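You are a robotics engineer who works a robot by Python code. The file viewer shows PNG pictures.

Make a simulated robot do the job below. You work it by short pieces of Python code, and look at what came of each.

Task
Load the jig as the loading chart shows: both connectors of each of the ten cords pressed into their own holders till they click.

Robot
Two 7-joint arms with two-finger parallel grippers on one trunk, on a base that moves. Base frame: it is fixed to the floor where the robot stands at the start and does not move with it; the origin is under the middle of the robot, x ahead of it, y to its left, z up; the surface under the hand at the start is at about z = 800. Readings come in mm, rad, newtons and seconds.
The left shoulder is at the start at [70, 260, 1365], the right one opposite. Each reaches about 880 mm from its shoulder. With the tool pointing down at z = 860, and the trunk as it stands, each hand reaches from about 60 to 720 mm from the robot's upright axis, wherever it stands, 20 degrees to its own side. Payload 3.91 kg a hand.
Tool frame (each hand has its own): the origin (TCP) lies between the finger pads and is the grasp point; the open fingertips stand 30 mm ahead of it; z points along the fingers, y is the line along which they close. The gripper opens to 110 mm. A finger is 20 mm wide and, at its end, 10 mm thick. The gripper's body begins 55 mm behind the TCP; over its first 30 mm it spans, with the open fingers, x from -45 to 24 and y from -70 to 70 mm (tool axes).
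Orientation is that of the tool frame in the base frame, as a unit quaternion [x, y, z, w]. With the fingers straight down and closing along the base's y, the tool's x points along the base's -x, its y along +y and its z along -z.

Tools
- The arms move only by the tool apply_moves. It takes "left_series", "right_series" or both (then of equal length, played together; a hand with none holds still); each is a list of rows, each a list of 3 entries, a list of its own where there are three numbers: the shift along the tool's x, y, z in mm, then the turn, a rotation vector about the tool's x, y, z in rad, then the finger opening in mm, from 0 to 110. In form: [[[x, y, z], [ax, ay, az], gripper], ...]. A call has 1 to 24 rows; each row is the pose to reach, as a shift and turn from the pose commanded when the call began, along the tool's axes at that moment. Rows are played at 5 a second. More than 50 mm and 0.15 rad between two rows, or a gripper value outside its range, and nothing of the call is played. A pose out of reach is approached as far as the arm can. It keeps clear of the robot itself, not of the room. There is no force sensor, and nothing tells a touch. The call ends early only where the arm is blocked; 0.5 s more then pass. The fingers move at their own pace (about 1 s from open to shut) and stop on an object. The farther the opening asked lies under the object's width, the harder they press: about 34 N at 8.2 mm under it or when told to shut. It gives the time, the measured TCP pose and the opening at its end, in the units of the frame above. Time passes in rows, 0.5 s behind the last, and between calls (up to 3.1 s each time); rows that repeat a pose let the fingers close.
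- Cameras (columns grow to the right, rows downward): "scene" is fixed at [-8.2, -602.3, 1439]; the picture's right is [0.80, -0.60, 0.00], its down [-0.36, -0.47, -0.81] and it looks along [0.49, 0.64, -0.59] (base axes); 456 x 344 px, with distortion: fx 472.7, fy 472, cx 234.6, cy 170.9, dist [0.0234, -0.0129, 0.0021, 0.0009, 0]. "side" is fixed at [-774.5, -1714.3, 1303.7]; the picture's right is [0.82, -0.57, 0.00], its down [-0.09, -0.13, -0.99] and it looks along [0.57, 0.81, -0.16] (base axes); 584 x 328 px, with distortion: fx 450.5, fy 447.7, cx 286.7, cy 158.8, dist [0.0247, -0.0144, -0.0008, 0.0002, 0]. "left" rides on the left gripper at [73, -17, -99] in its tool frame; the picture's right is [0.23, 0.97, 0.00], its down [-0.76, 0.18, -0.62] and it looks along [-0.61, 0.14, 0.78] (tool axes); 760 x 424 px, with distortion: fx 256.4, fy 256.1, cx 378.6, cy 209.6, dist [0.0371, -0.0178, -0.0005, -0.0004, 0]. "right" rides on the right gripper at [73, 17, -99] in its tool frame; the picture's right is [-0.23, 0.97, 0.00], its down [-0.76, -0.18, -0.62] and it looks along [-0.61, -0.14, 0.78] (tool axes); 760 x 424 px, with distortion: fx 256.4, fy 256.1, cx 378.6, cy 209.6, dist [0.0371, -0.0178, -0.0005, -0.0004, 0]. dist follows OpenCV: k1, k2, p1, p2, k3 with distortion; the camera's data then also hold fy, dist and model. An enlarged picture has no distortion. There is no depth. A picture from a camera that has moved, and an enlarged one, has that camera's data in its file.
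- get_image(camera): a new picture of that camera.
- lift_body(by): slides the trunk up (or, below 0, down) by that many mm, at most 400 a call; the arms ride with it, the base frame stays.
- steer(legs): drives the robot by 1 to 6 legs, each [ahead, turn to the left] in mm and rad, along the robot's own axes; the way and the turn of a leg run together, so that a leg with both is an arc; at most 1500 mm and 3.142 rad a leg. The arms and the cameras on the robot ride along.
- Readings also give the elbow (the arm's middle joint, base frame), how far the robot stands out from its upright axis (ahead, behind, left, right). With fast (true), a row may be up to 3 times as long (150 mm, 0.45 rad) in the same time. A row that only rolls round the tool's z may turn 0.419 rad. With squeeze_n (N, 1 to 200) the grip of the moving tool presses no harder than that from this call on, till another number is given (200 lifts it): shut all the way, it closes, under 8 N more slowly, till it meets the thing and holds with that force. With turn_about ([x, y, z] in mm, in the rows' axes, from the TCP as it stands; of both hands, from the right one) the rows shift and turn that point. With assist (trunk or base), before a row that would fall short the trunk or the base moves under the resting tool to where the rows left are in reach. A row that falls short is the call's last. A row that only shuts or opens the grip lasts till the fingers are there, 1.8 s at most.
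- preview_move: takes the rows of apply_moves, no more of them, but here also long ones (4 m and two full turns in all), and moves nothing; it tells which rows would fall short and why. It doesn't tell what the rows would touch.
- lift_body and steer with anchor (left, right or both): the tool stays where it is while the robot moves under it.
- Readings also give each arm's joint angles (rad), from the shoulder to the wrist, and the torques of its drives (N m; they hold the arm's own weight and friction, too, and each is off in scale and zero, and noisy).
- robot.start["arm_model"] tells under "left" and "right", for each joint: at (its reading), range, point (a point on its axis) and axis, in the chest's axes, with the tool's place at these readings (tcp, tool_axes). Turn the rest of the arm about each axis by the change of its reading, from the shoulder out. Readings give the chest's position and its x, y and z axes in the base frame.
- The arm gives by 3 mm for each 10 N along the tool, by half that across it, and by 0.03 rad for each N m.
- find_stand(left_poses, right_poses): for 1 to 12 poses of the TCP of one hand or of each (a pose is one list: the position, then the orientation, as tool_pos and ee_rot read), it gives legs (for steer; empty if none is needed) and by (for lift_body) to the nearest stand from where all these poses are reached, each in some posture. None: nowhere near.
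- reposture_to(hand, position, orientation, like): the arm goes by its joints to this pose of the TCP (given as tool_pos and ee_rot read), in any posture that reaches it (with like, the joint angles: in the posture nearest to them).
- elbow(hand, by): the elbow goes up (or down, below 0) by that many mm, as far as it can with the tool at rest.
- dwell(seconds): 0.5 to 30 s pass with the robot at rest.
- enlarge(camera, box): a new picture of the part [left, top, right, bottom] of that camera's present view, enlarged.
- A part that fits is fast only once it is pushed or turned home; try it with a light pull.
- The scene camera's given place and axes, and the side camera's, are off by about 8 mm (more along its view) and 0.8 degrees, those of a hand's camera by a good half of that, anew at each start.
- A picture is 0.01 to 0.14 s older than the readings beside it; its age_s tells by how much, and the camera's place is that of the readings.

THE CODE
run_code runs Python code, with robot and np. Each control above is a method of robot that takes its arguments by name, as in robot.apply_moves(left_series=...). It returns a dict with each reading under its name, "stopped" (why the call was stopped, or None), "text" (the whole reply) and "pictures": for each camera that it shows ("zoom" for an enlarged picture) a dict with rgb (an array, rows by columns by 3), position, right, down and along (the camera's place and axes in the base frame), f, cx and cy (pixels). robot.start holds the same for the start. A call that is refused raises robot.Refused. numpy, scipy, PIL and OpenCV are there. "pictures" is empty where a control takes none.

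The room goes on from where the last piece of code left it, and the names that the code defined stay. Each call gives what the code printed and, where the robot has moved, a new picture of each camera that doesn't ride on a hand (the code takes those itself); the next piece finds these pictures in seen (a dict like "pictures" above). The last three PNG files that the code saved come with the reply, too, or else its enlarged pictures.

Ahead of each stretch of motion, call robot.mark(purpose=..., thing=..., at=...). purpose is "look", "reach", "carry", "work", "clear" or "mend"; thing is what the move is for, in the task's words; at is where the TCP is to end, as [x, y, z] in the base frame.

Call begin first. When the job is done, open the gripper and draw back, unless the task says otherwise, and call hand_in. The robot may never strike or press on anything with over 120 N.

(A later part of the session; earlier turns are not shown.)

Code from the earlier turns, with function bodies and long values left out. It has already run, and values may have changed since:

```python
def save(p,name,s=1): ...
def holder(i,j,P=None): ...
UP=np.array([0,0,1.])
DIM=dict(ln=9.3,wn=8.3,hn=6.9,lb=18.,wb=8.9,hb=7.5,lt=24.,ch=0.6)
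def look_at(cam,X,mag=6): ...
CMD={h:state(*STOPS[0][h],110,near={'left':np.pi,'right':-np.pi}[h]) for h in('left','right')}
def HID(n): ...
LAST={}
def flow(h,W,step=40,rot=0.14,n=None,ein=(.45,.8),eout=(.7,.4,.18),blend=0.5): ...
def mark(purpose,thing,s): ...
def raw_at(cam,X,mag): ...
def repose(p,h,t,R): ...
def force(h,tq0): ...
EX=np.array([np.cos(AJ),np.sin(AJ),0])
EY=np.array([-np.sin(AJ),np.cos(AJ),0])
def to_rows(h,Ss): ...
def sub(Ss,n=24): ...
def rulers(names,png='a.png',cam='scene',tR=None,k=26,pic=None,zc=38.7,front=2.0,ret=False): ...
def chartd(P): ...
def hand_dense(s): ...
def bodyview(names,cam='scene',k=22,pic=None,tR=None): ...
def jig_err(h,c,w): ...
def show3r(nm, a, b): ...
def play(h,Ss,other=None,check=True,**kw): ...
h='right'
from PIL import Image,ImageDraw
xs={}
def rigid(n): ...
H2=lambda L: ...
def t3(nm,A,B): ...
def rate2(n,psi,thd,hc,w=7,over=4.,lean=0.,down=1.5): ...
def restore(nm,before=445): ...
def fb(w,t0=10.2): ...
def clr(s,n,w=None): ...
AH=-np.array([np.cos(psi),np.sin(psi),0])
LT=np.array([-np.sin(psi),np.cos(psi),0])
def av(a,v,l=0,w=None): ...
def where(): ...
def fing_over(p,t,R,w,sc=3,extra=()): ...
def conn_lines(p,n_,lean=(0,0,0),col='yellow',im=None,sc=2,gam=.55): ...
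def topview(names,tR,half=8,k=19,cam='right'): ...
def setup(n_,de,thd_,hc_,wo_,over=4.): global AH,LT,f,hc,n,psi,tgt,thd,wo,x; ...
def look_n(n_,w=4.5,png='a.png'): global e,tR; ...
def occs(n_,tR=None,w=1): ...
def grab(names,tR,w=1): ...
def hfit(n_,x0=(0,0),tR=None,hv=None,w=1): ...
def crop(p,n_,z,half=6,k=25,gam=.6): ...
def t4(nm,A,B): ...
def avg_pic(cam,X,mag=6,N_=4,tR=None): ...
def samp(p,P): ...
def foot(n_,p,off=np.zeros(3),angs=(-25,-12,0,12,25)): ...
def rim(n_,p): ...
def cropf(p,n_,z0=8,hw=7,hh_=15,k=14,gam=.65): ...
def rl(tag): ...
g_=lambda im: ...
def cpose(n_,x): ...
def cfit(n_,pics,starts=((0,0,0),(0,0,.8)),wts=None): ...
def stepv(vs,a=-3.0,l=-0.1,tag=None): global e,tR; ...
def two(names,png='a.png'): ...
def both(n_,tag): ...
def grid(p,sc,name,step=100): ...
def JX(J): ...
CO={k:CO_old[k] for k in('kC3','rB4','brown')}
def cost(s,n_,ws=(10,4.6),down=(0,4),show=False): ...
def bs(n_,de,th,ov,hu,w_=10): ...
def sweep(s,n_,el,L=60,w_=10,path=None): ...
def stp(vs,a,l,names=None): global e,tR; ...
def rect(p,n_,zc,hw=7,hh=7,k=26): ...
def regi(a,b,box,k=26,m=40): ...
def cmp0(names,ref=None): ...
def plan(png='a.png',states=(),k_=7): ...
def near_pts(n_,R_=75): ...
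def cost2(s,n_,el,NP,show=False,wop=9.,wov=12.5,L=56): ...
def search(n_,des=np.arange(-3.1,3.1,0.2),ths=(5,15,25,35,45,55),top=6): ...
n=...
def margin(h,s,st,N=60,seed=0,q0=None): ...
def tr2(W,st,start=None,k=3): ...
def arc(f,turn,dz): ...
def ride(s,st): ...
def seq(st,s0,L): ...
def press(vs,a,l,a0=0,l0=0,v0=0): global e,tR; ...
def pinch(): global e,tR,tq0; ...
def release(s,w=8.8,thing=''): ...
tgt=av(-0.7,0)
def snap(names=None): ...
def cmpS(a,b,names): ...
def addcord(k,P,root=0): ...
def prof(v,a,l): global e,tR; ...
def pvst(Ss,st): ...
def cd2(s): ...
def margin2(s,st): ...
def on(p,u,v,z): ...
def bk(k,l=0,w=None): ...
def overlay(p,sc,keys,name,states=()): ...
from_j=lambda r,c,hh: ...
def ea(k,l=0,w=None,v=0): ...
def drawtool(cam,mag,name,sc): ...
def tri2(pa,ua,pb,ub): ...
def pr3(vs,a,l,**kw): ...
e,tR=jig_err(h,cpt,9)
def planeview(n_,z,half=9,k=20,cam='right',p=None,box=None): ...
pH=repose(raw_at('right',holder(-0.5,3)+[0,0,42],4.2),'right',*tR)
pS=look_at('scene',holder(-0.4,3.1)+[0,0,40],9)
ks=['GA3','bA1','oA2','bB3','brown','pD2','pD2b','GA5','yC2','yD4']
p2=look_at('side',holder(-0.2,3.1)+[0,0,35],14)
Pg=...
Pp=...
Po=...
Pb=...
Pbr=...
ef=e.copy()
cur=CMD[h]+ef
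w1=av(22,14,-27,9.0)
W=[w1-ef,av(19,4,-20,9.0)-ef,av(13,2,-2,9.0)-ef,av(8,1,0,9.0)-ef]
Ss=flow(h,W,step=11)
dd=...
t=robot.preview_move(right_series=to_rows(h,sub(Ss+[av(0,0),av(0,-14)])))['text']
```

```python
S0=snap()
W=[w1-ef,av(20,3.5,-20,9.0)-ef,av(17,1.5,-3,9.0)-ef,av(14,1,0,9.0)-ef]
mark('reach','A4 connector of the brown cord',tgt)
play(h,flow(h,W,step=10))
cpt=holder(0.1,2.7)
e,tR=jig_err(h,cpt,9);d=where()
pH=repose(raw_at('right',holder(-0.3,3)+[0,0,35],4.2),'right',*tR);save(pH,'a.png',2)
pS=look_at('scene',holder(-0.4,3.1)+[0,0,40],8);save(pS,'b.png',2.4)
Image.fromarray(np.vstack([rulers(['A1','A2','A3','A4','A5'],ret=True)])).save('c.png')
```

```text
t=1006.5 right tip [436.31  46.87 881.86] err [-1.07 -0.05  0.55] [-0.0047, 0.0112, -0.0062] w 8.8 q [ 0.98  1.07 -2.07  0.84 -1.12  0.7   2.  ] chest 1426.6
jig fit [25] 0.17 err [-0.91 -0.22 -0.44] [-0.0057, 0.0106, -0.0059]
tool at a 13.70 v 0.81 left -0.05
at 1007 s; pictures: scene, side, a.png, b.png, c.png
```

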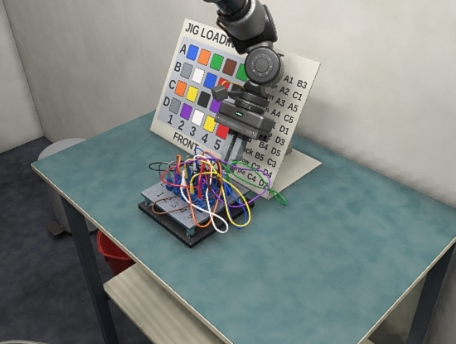

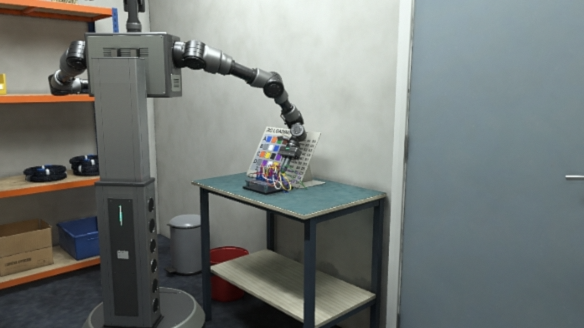

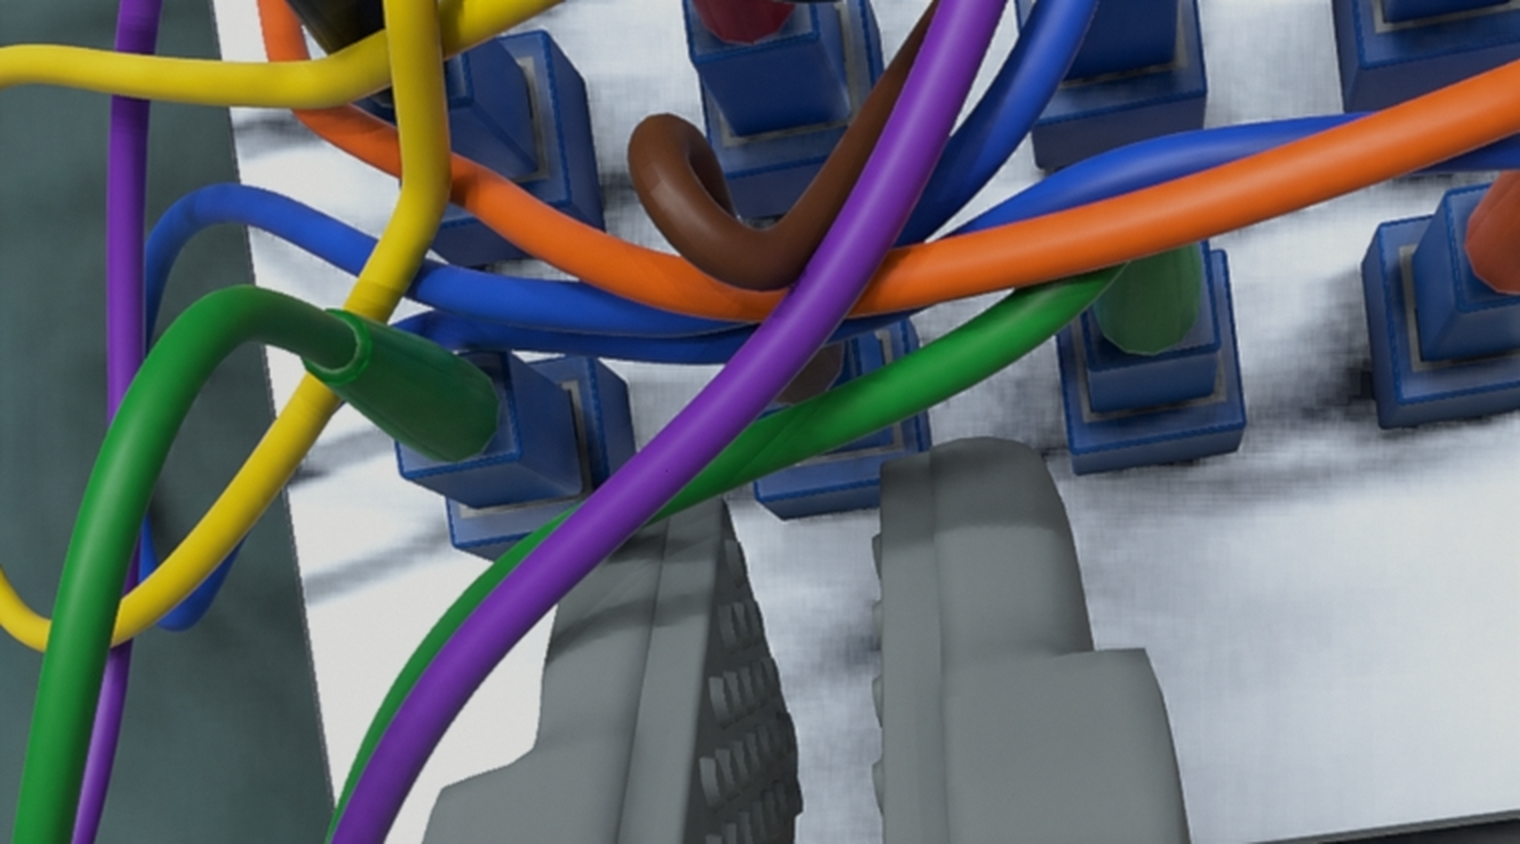

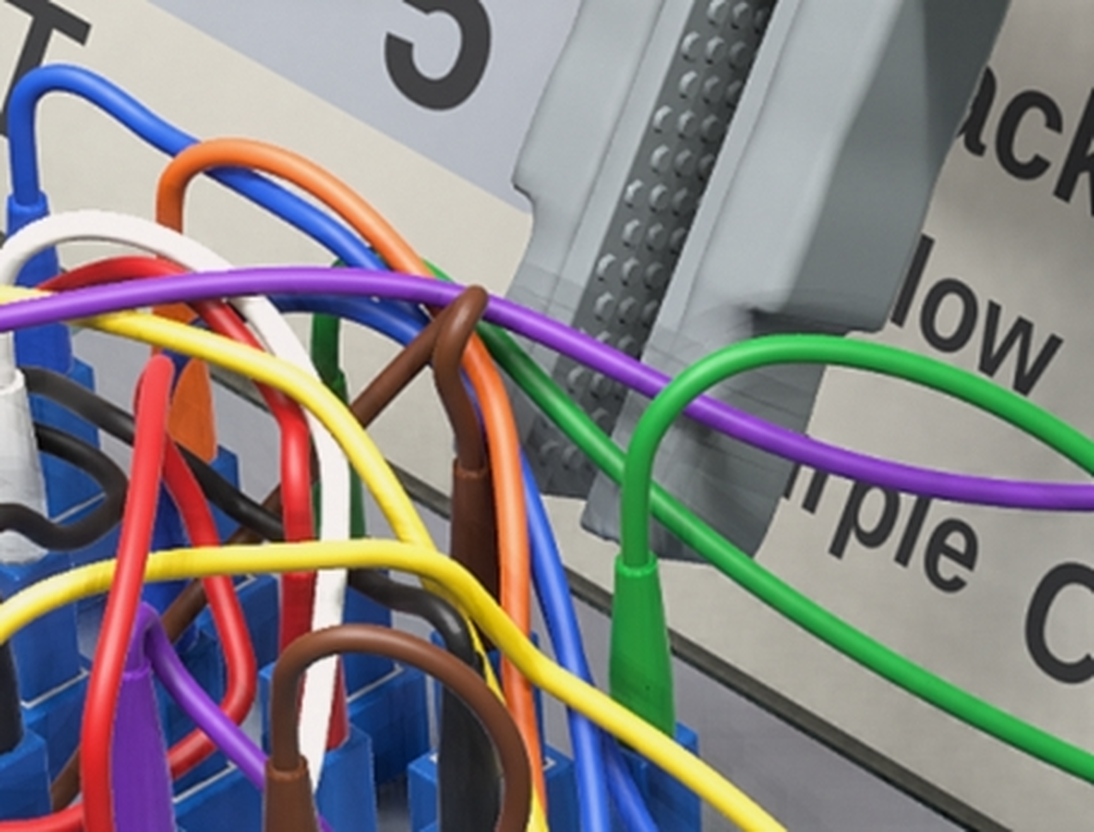

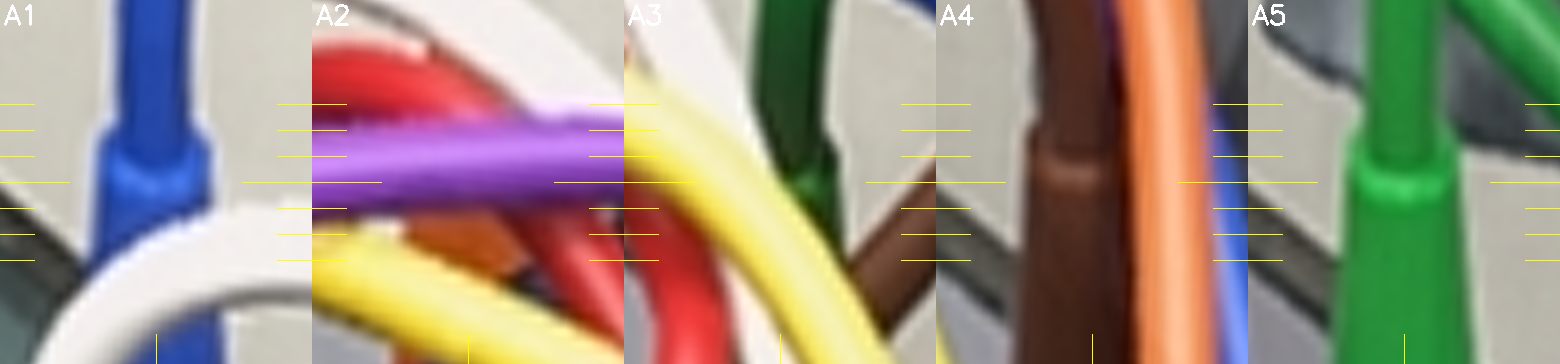

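```python
Pg=show3r('GA3',[(1080,290),(1000,335),(900,385),(800,430),(700,485),(580,520),(480,595),(400,695)],np.array([(430,268),(490,340),(540,400),(610,465),(660,510),(750,575),(850,640),(960,705),(1090,770)])*1.25)
Pp=show3r('pD2',[(950,60),(880,210),(800,335),(700,440),(600,530),(500,620),(420,720),(360,830)],np.array([(200,292),(330,280),(430,292),(530,325),(640,378),(740,425),(840,462),(960,488),(1090,497)])*1.25)
Pb=show3r('bB3',[(720,345),(620,345),(520,335),(420,328)],np.array([(470,390),(520,460),(545,530),(570,610),(590,700),(620,780),(645,825)])*1.25)
H=holder(*HID('A4'));t_,R_=tR
for nm,P in(('g',Pg),('p',Pp),('b',Pb)): print(nm,np.round(np.c_[(P-H)@AH,(P-H)@LT,(P-H)[:,2]],1).tolist(),'tool',np.round((P-t_)@R_,1).tolist())
```

```text
GA3 [[-0.27, 3.19, 51.51, 4.09], [-0.34, 3.37, 51.86, 0.11], [-0.38, 3.61, 47.56, 0.03], [-0.41, 3.86, 43.06, 0.05], [-0.46, 4.15, 38.29, 0.07], [-0.48, 4.48, 35.41, 0.04], [-0.6, 4.82, 30.32, 0.07], [-0.8, 5.17, 24.01, 0.06]]
pD2 [[0.17, 3.39, 56.55, 0.07], [-0.08, 3.58, 54.67, 0.01], [-0.28, 3.79, 52.22, 0.01], [-0.45, 4.05, 49.83, 0.01], [-0.59, 4.32, 47.13, 0.01], [-0.74, 4.62, 44.28, 0.02], [-0.93, 4.89, 41.0, 0.03], [-1.17, 5.13, 37.41, 0.03]]
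bB3 [[-0.16, 4.04, 39.66, 0.0], [-0.07, 4.33, 34.56, 0.02], [0.07, 4.65, 27.32, 0.04], [0.23, 5.04, 17.6, 0.08]]
g [[7.8, -19.0, 51.5], [9.1, -14.6, 51.9], [9.6, -8.9, 47.6], [9.9, -2.7, 43.1], [10.9, 4.2, 38.3], [10.8, 12.3, 35.4], [13.2, 20.6, 30.3], [17.5, 29.1, 24.0]] tool [[24.6, 18.8, 11.4], [23.7, 14.4, 10.3], [20.9, 8.7, 13.6], [18.1, 2.4, 17.1], [14.7, -4.5, 20.5], [13.1, -12.5, 22.8], [8.3, -20.9, 25.7], [1.2, -29.4, 28.5]]
p [[-3.1, -14.8, 56.6], [2.5, -10.0, 54.7], [7.0, -4.7, 52.2], [10.6, 1.8, 49.8], [13.6, 8.6, 47.1], [16.8, 15.9, 44.3], [21.0, 22.7, 41.0], [26.4, 28.9, 37.4]] tool [[36.4, 14.5, 13.2], [30.7, 9.8, 11.6], [25.6, 4.5, 11.1], [21.3, -2.0, 11.1], [17.3, -8.8, 11.6], [13.1, -16.1, 12.1], [7.7, -22.9, 12.5], [1.2, -29.1, 12.4]]
b [[3.7, 1.3, 39.7], [1.2, 7.9, 34.6], [-2.6, 15.5, 27.3], [-7.1, 24.5, 17.6]] tool [[21.5, -1.6, 23.4], [20.7, -8.3, 29.0], [19.8, -15.9, 37.0], [18.2, -25.0, 47.5]]
at 1007 s; pictures: none, as the robot has not moved
```

```python
RU=[rulers(['A4'],ret=True)[:,:312]]
ef=e.copy();ef[3:]=0
setup('A4',-3.08,33,23.8-3.4*np.tan(np.radians(33)),9.0,3.4)
play(h,[av(12,2,0,9)-ef,av(9,0,0,9)-ef,av(5.5,-0.5,0,9)-ef,av(2,-0.3,0,9)-ef,av(0.3,0,0,9)-ef],check=False)
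e,tR=jig_err(h,cpt,9);d=where();RU.append(rulers(['A4'],ret=True)[:,:312])
pH=repose(raw_at('right',holder(-0.1,3)+[0,0,30],5),'right',*tR);save(pH,'a.png',2)
pS=look_at('scene',holder(-0.2,3.1)+[0,0,35],9);save(pS,'b.png',2.4)
Image.fromarray(np.vstack([rulers(['A1','A2','A3','A4','A5'],ret=True)])).save('c.png')
```

```text
t=1007.9 right tip [424.02  45.23 878.17] err [-0.64  0.85  0.37] [-0.0053, 0.0105, -0.0051] w 8.9 q [ 0.96  1.11 -2.02  0.92 -1.1   0.64  2.04] chest 1426.6
jig fit [34] 0.2 err [-0.18  1.13  0.04] [-0.0052, 0.0095, -0.0052]
tool at a 1.28 v 0.48 left -1.18
at 1008 s; pictures: scene, side, a.png, b.png, c.png
```

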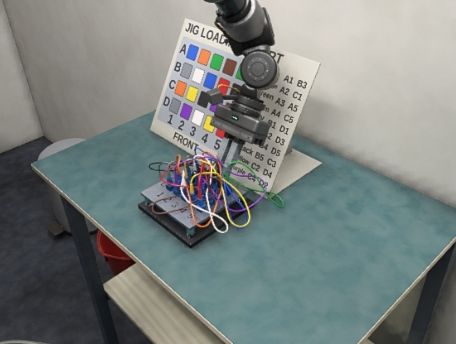

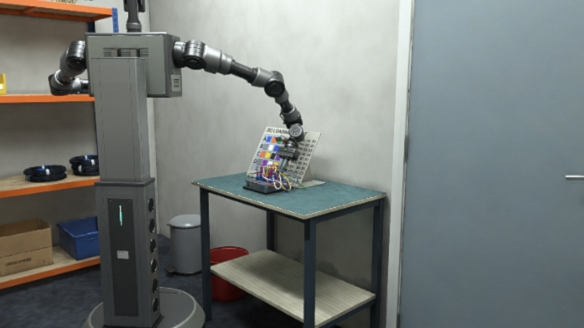

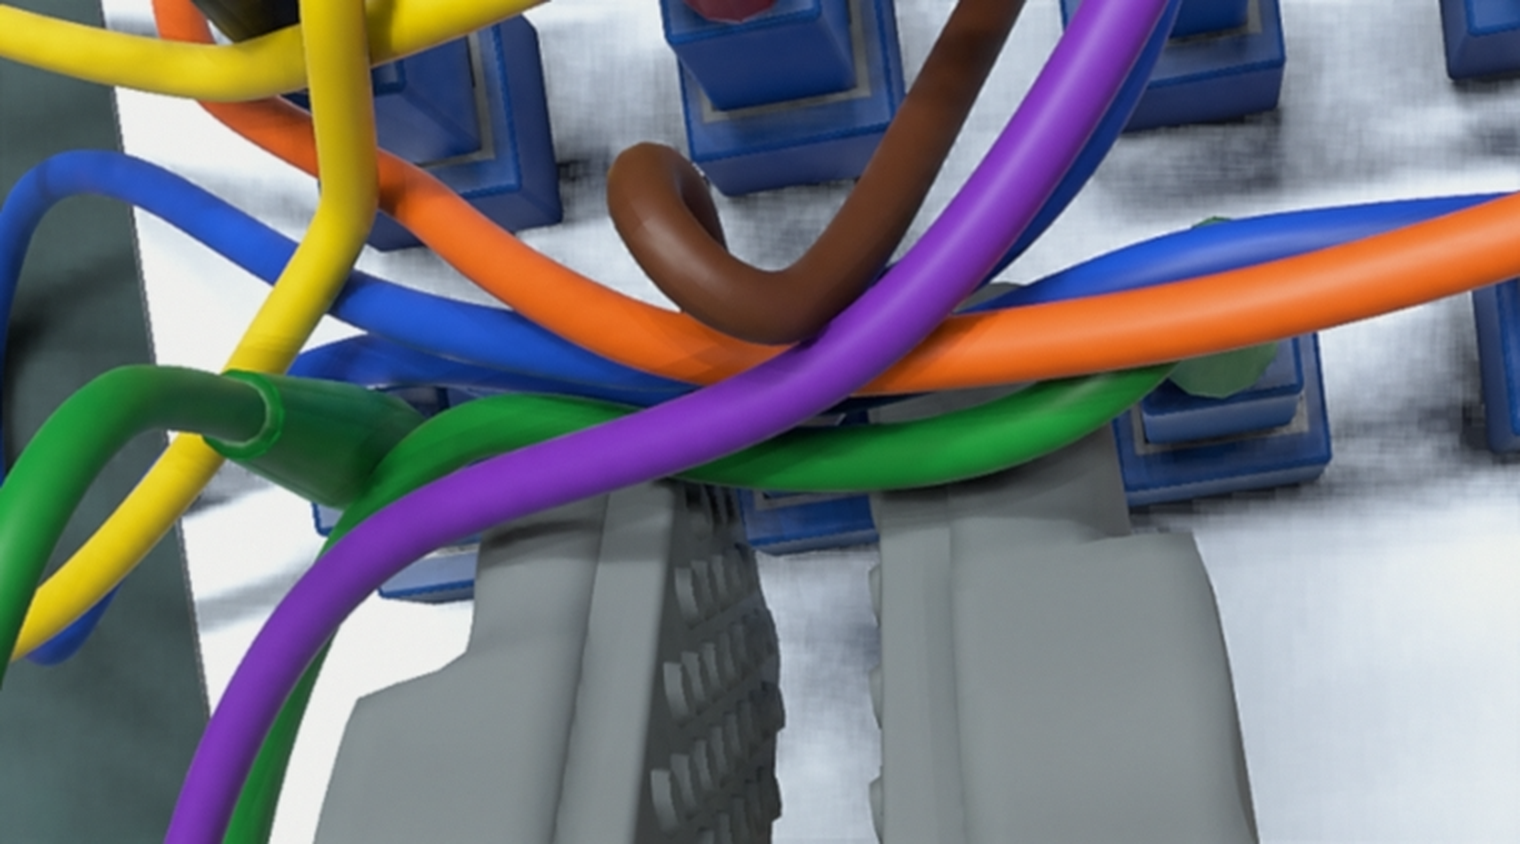

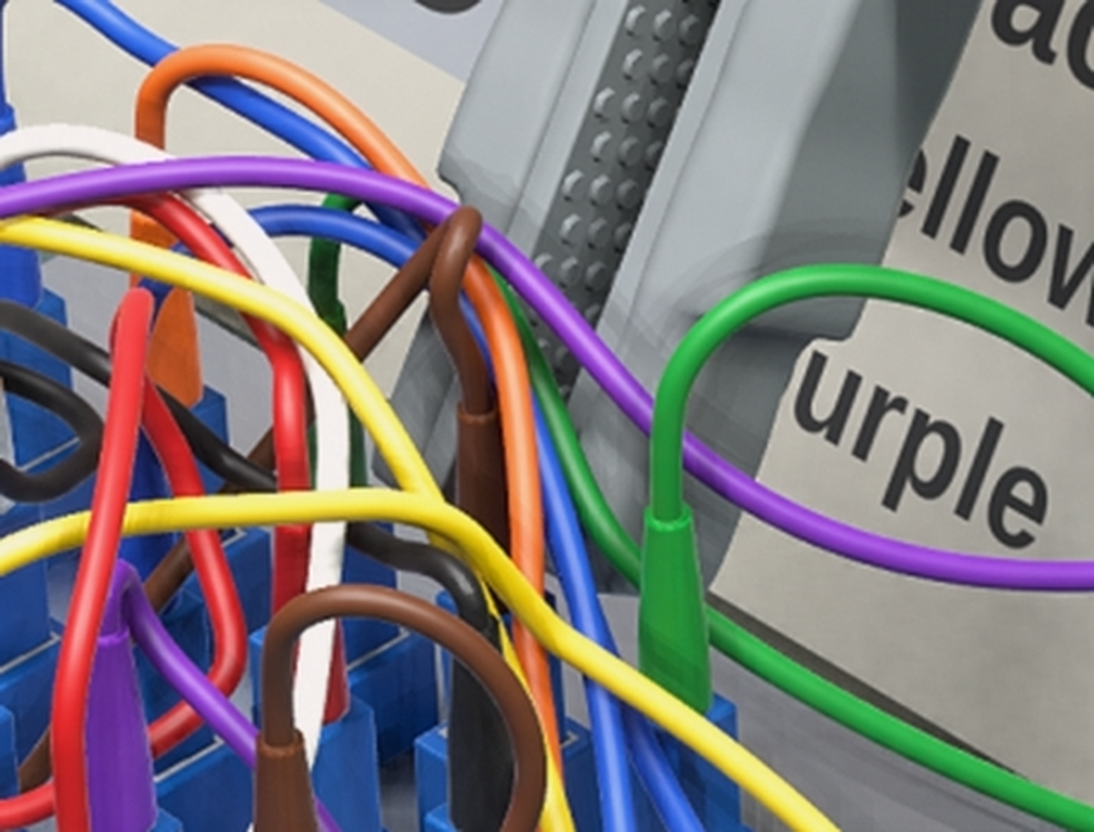

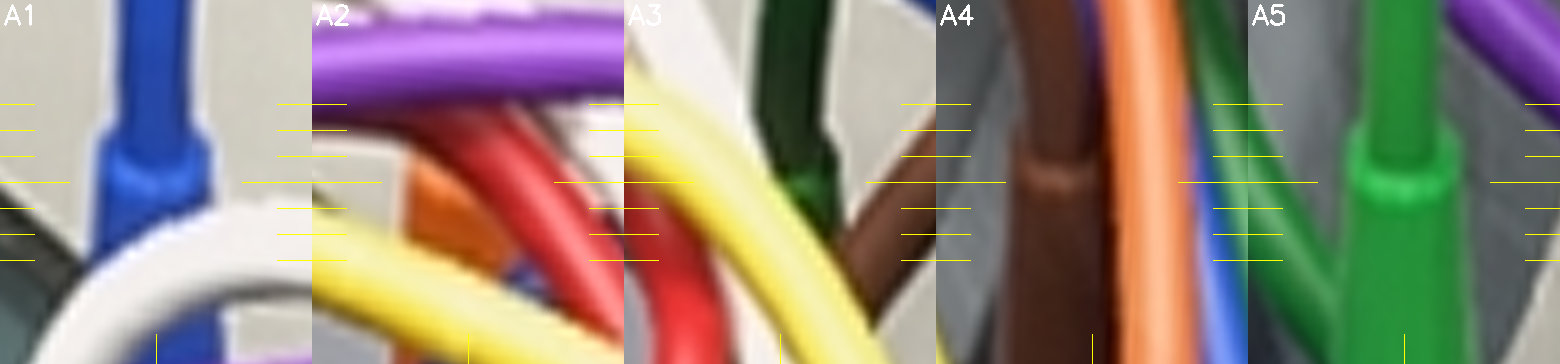

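```python
ef=e.copy();ef[3:]=0
mark('work','A4 connector of the brown cord',av(0,-3,0))
play(h,[av(-0.4,0,0,9)-ef,av(-0.4,0,0,0)-ef],check=False,squeeze_n=200)
if LAST[h+'_gripper_width']>6.5: play(h,[av(-0.4,0,0,0)-ef],check=False)
e,tR=jig_err(h,cpt,6);d=where();tq0=np.array(LAST[h+'_joint torques'])
RU.append(rulers(['A4'],ret=True)[:,:312]);Image.fromarray(np.hstack(RU)).save('b.png')
pH=repose(raw_at('right',holder(-0.1,3)+[0,0,30],5),'right',*tR);save(pH,'a.png',2)
NT=['A4','A3','A5','B4','A2'];TV=[];BV=[];SV=[rulers(['A4'],cam='side',ret=True)[:,:312]]
Image.fromarray(np.hstack([SV[0],rulers(['A5'],cam='side',ret=True)[:,:312]])).save('c.png')
```

```text
t=1008.6 right tip [422.78  44.6  877.54] err [-0.46  1.7   0.21] [-0.0053, 0.0086, -0.006] w 5.0 q [ 0.95  1.11 -2.02  0.92 -1.1   0.63  2.04] chest 1426.6
jig fit [27] 0.12 err [0.81 1.38 0.5 ] [-0.005, 0.0085, -0.0056]
tool at a 0.62 v 0.46 left -0.06
at 1009 s; pictures: scene, side, b.png, a.png, c.png
```

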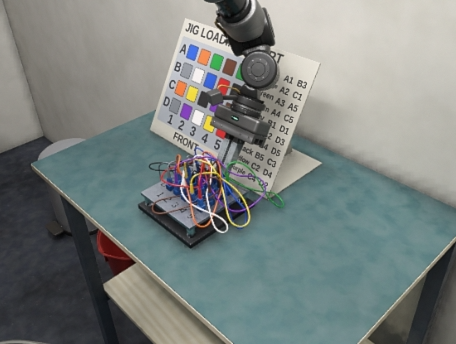

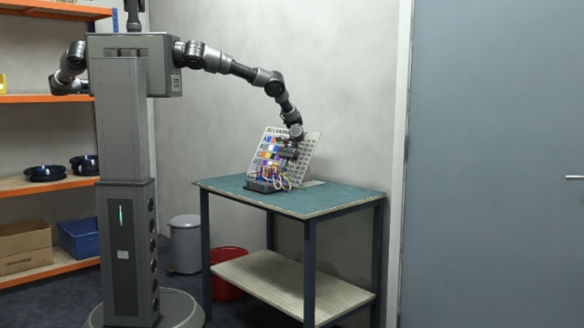

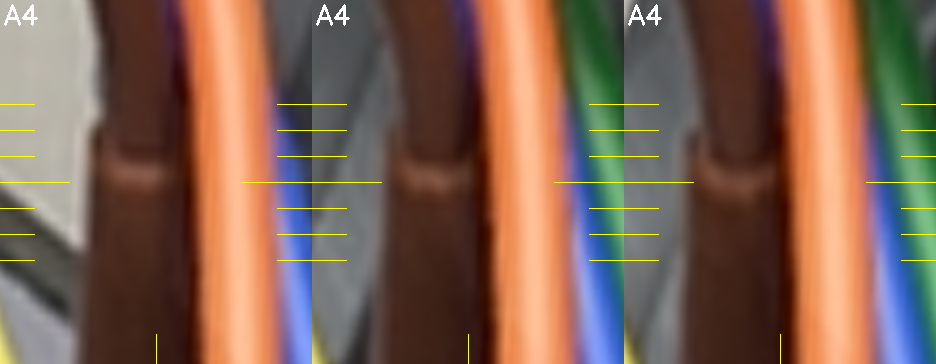

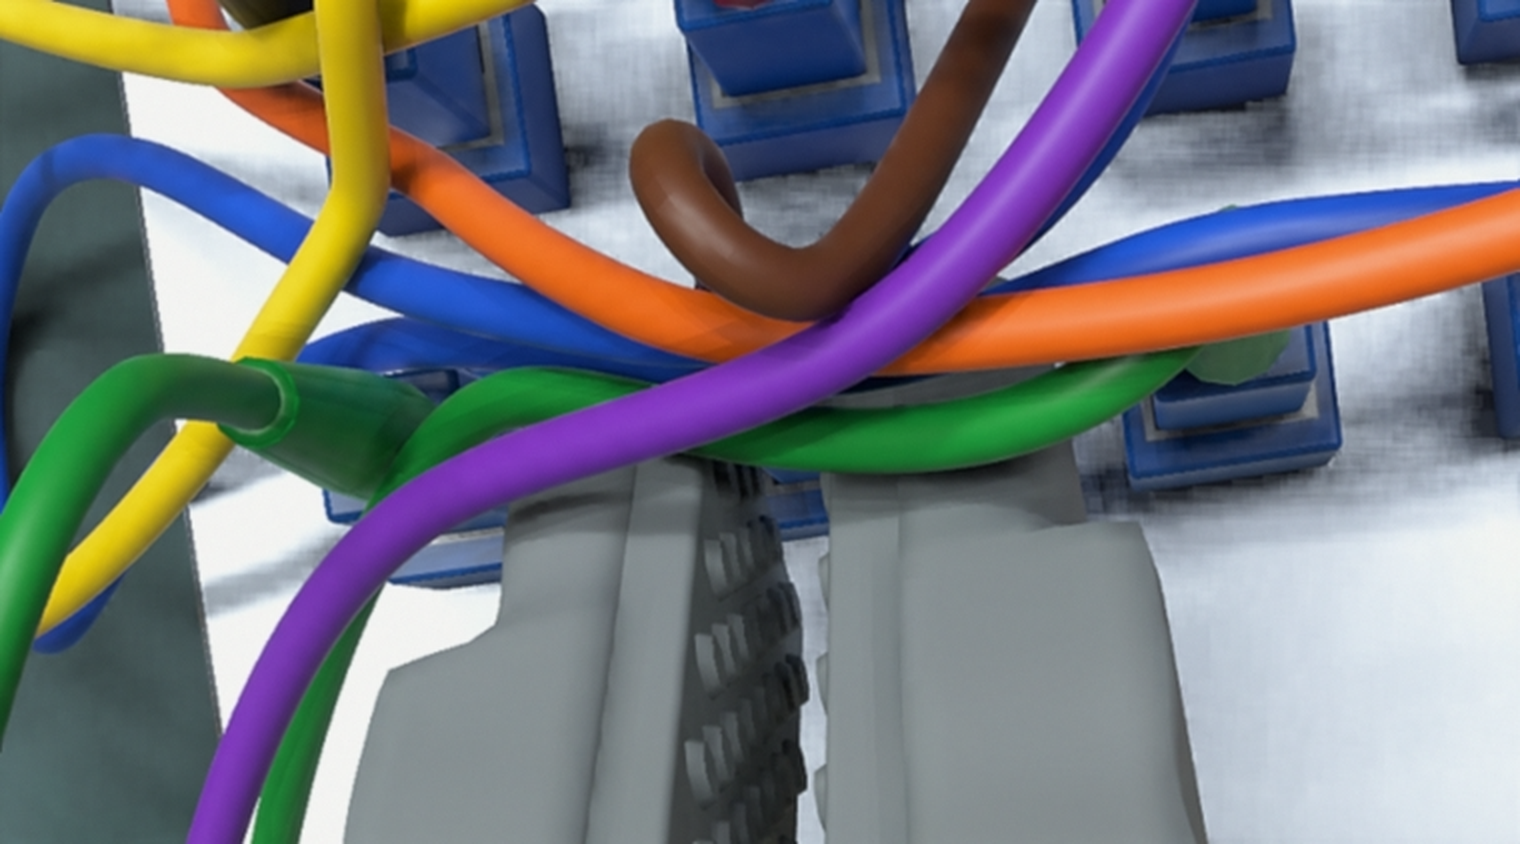

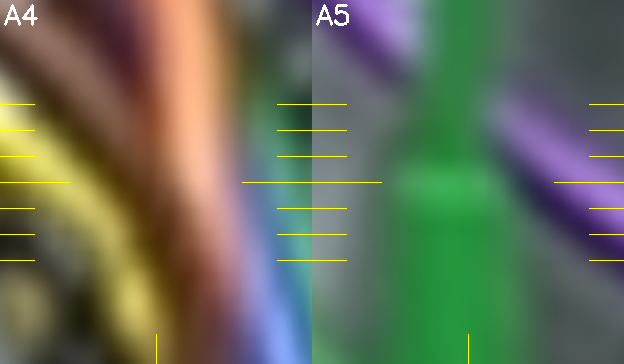

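```python
def pr4(vs,a,l,**kw):
    global e,tR
    play(h,[av(kw.get('a0',0)+(a-kw.get('a0',0))*(v-kw.get('v0',0))/(vs[-1]-kw.get('v0',0)),v,kw.get('l0',0)+(l-kw.get('l0',0))*(v-kw.get('v0',0))/(vs[-1]-kw.get('v0',0)),0)-ef for v in vs],check=False)
    F=force(h,tq0);e,tR=jig_err(h,cpt,5);d=where();print('cmd %.1f tool %.2f lag %.2f F'%(vs[-1],d[2],d[2]-vs[-1]),np.round(F,1))
    RU.append(rulers([n],ret=True)[:,:312]);Image.fromarray(np.hstack(RU[-5:])).save('b.png')
    save(repose(raw_at('right',holder(-0.1,3)+[0,0,30],5),'right',*tR),'a.png',1.5);return d
d=pr4([-2,-4.5,-6.5],0.9,0.2,a0=-0.4)
```

```text
t=1009.5 right tip [423.66  44.31 876.53] err [-0.89  1.36  5.71] [-0.0054, 0.0164, -0.0054] w 4.9 q [ 0.95  1.09 -2.03  0.89 -1.1   0.66  2.03] chest 1427.9
jig fit [27] 0.22 err [-0.63  0.55  6.77] [-0.0069, 0.0162, -0.0046]
tool at a 0.35 v 0.24 left 0.68
cmd -6.5 tool 0.24 lag 6.74 F [ -0.9  -1.1 -14.1]
at 1009 s; pictures: scene, side, b.png, a.png
```

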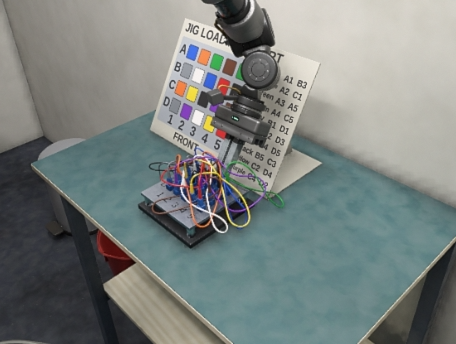

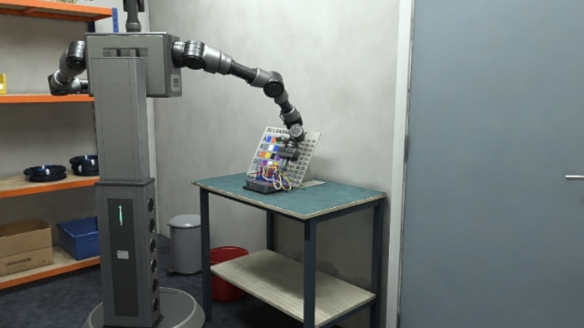

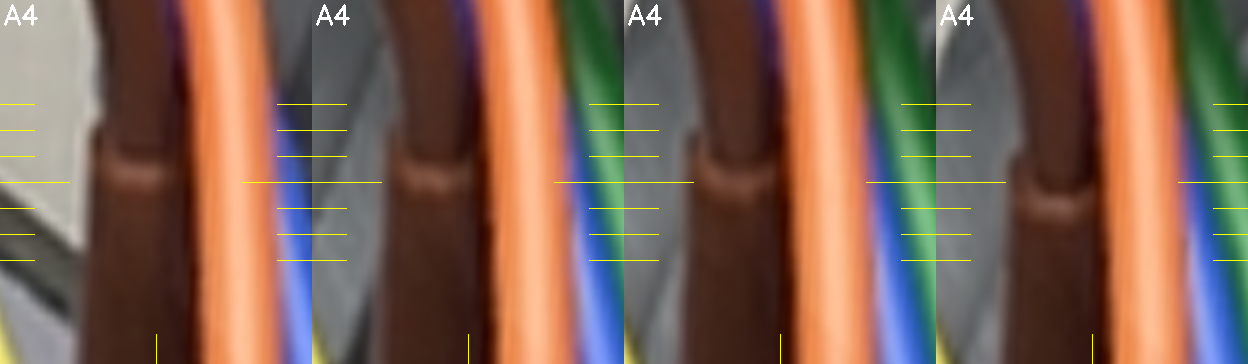

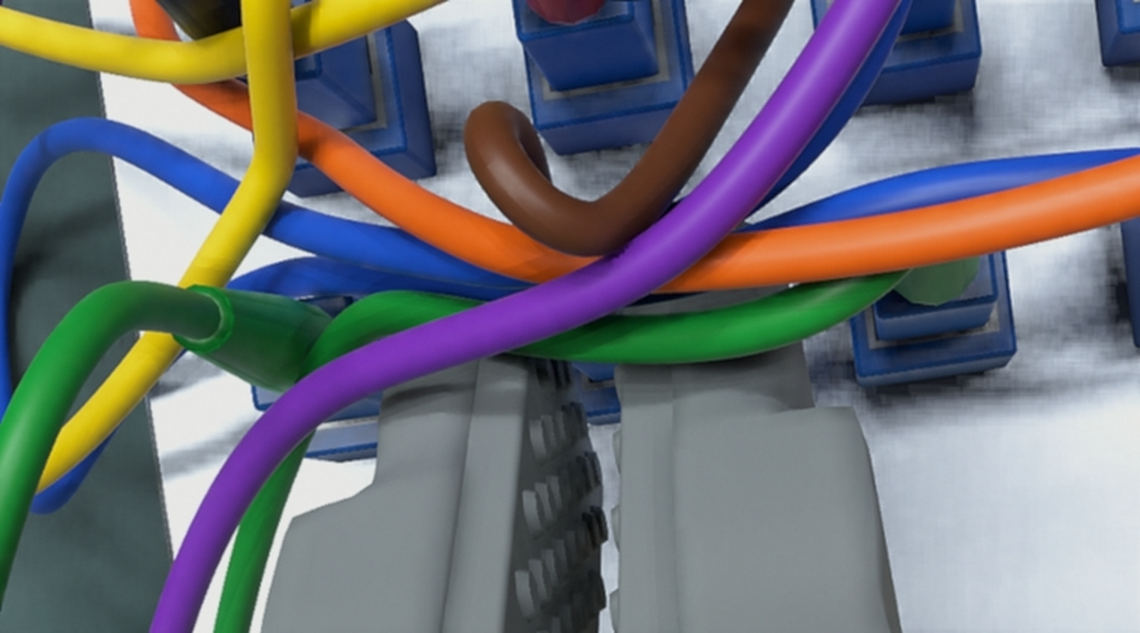

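```python
d=pr4([-7.5,-8.5,-9.5],2.6,-0.2,a0=0.9,l0=0.2,v0=-6.5)
```

```text
t=1010.5 right tip [423.06  44.39 876.64] err [-3.09  0.72  8.82] [-0.0045, 0.0194, -0.0011] w 4.9 q [ 0.94  1.08 -2.04  0.86 -1.11  0.68  2.02] chest 1428.0
jig fit [27] 0.16 err [-2.05  0.04  9.01] [-0.0051, 0.0196, -0.0003]
tool at a 0.55 v -0.53 left 0.51
cmd -9.5 tool -0.53 lag 8.97 F [  2.8   0.9 -21. ]
at 1010 s; pictures: scene, side, b.png, a.png
```

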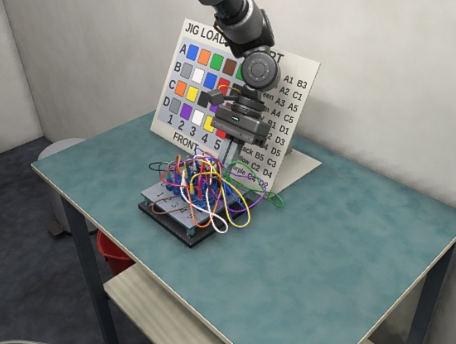

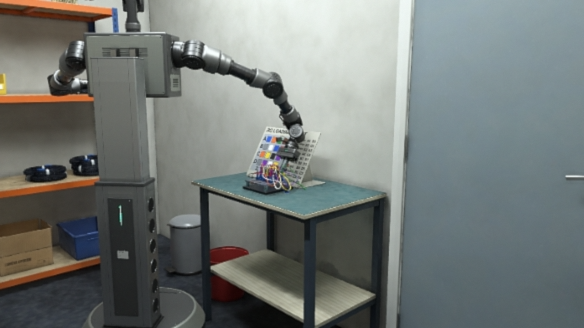

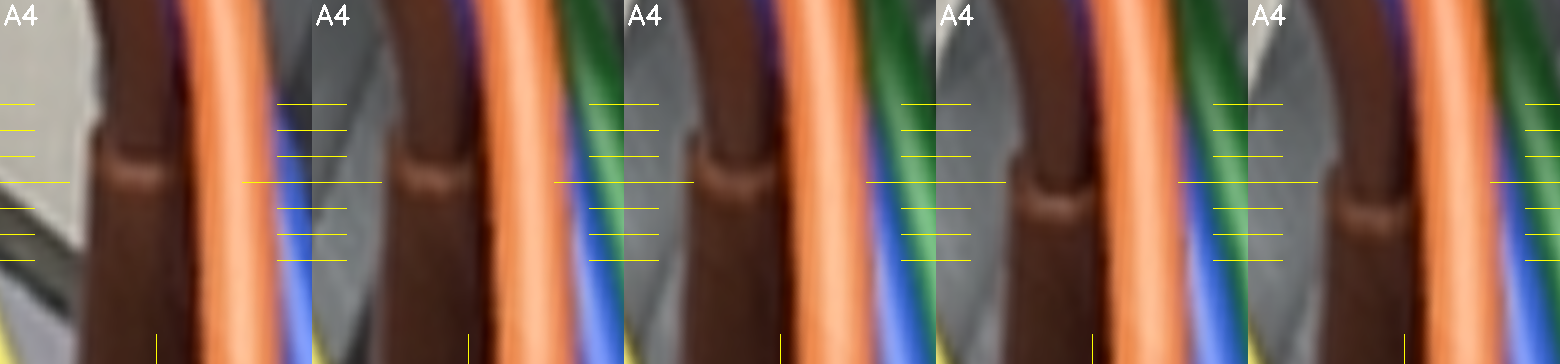

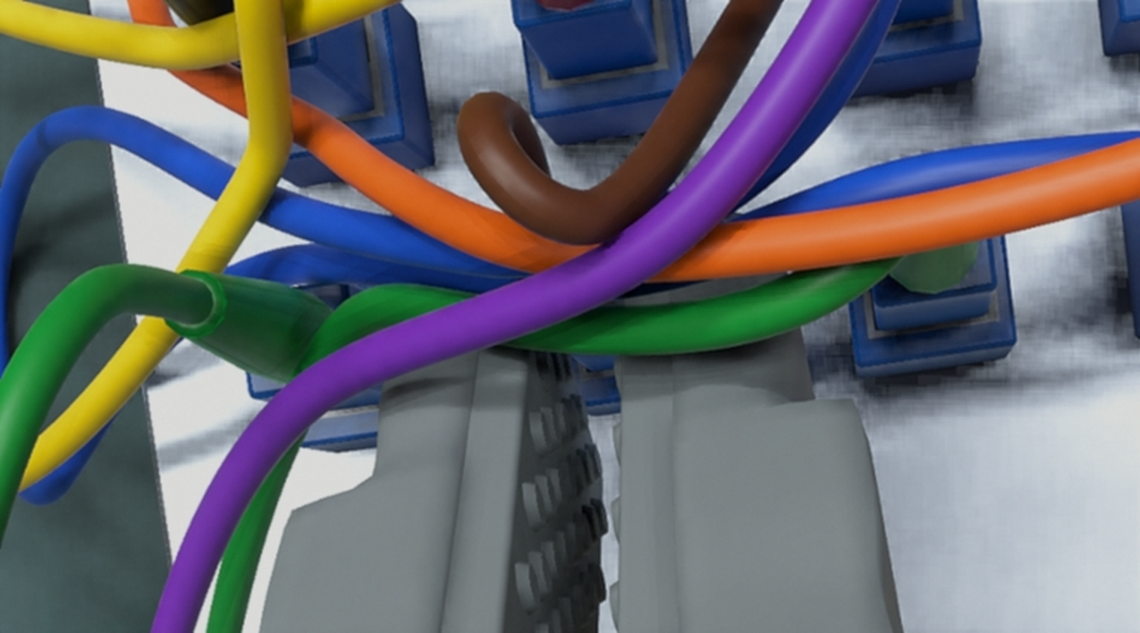

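```python
d=pr4([-10.5,-11.5,-12.5],4.2,-0.4,a0=2.6,l0=-0.2,v0=-9.5)
```

```text
t=1011.3 right tip [423.83  43.71 875.07] err [-3.85 -0.46 10.24] [-0.0052, 0.0216, -0.0009] w 4.9 q [ 0.94  1.07 -2.05  0.84 -1.11  0.69  2.01] chest 1427.9
jig fit [27] 0.18 err [-3.03 -0.32 10.11] [-0.0044, 0.0207, -0.0008]
tool at a 1.13 v -2.43 left 0.48
cmd -12.5 tool -2.43 lag 10.07 F [  4.1   1.2 -21.8]
at 1011 s; pictures: scene, side, b.png, a.png
```

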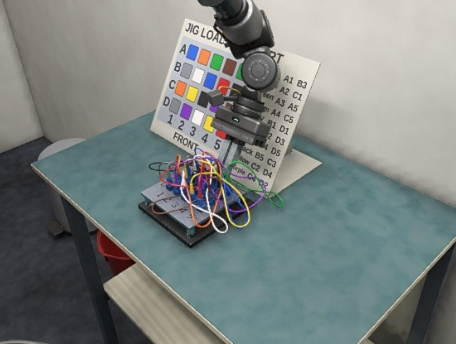

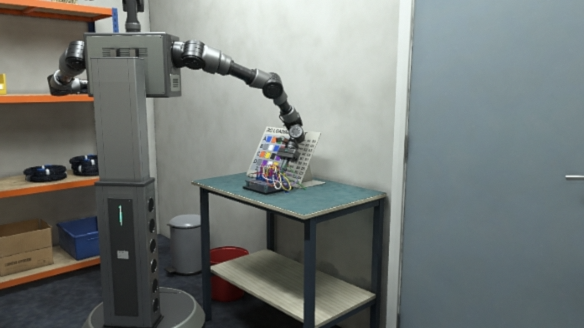

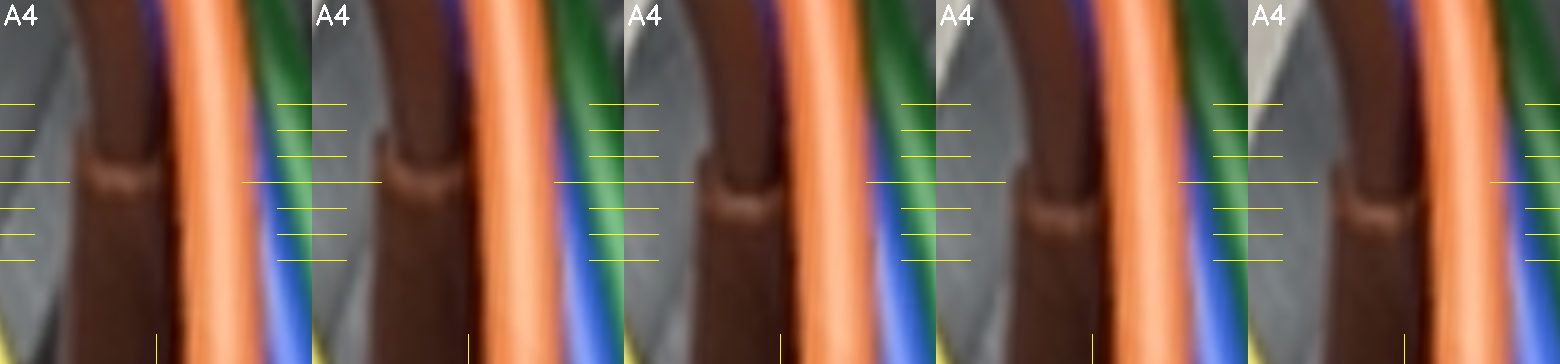

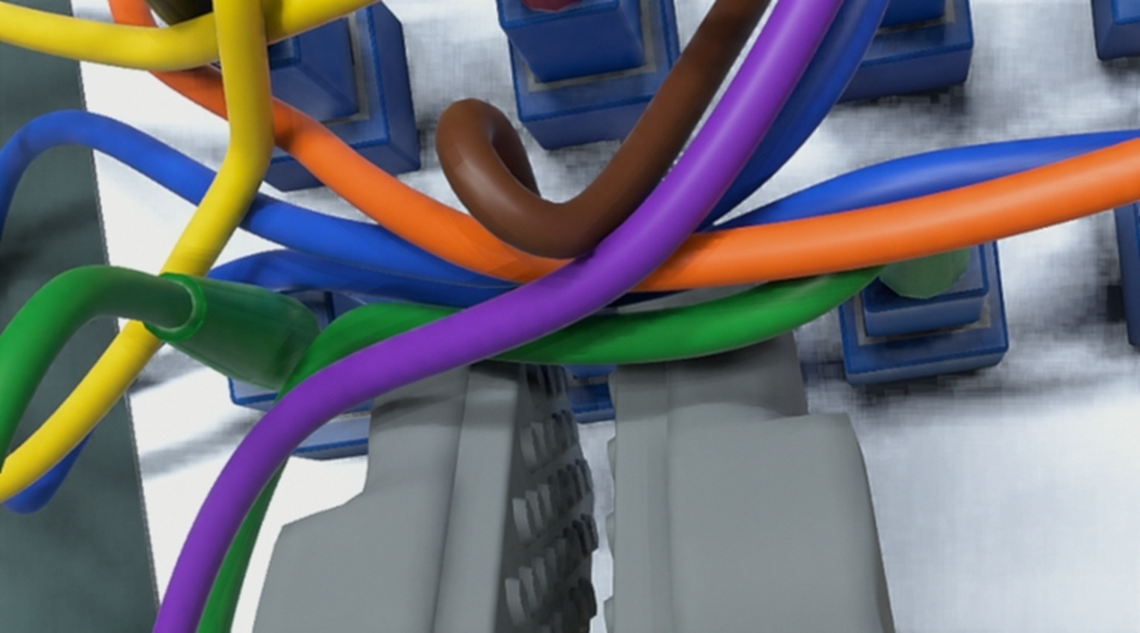

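```python
bx=[(DIM['hb']/2,DIM['wb']/2)]
Image.fromarray(np.vstack([np.hstack([planeview(m,16.5,box=bx) for m in ['A3','A4','A5']]+[planeview('A4',38.7,box=[(1.55,1.55)])]),np.hstack([planeview(m,0,box=bx) for m in ['A3','A4','A5']]+[planeview('A4',44,box=[(1.06,1.06)])])])).save('a.png')
p1=look_at('scene',holder(*HID('A4'))+25*UP,16);save(p1,'b.png',2.4)
Image.fromarray(np.hstack([bodyview(['A4']),bodyview(['A4'],'side'),bodyview(['A5']),bodyview(['A3'],'side')])).save('c.png')
```

```text
at 1011 s; pictures: a.png, b.png, c.png
```

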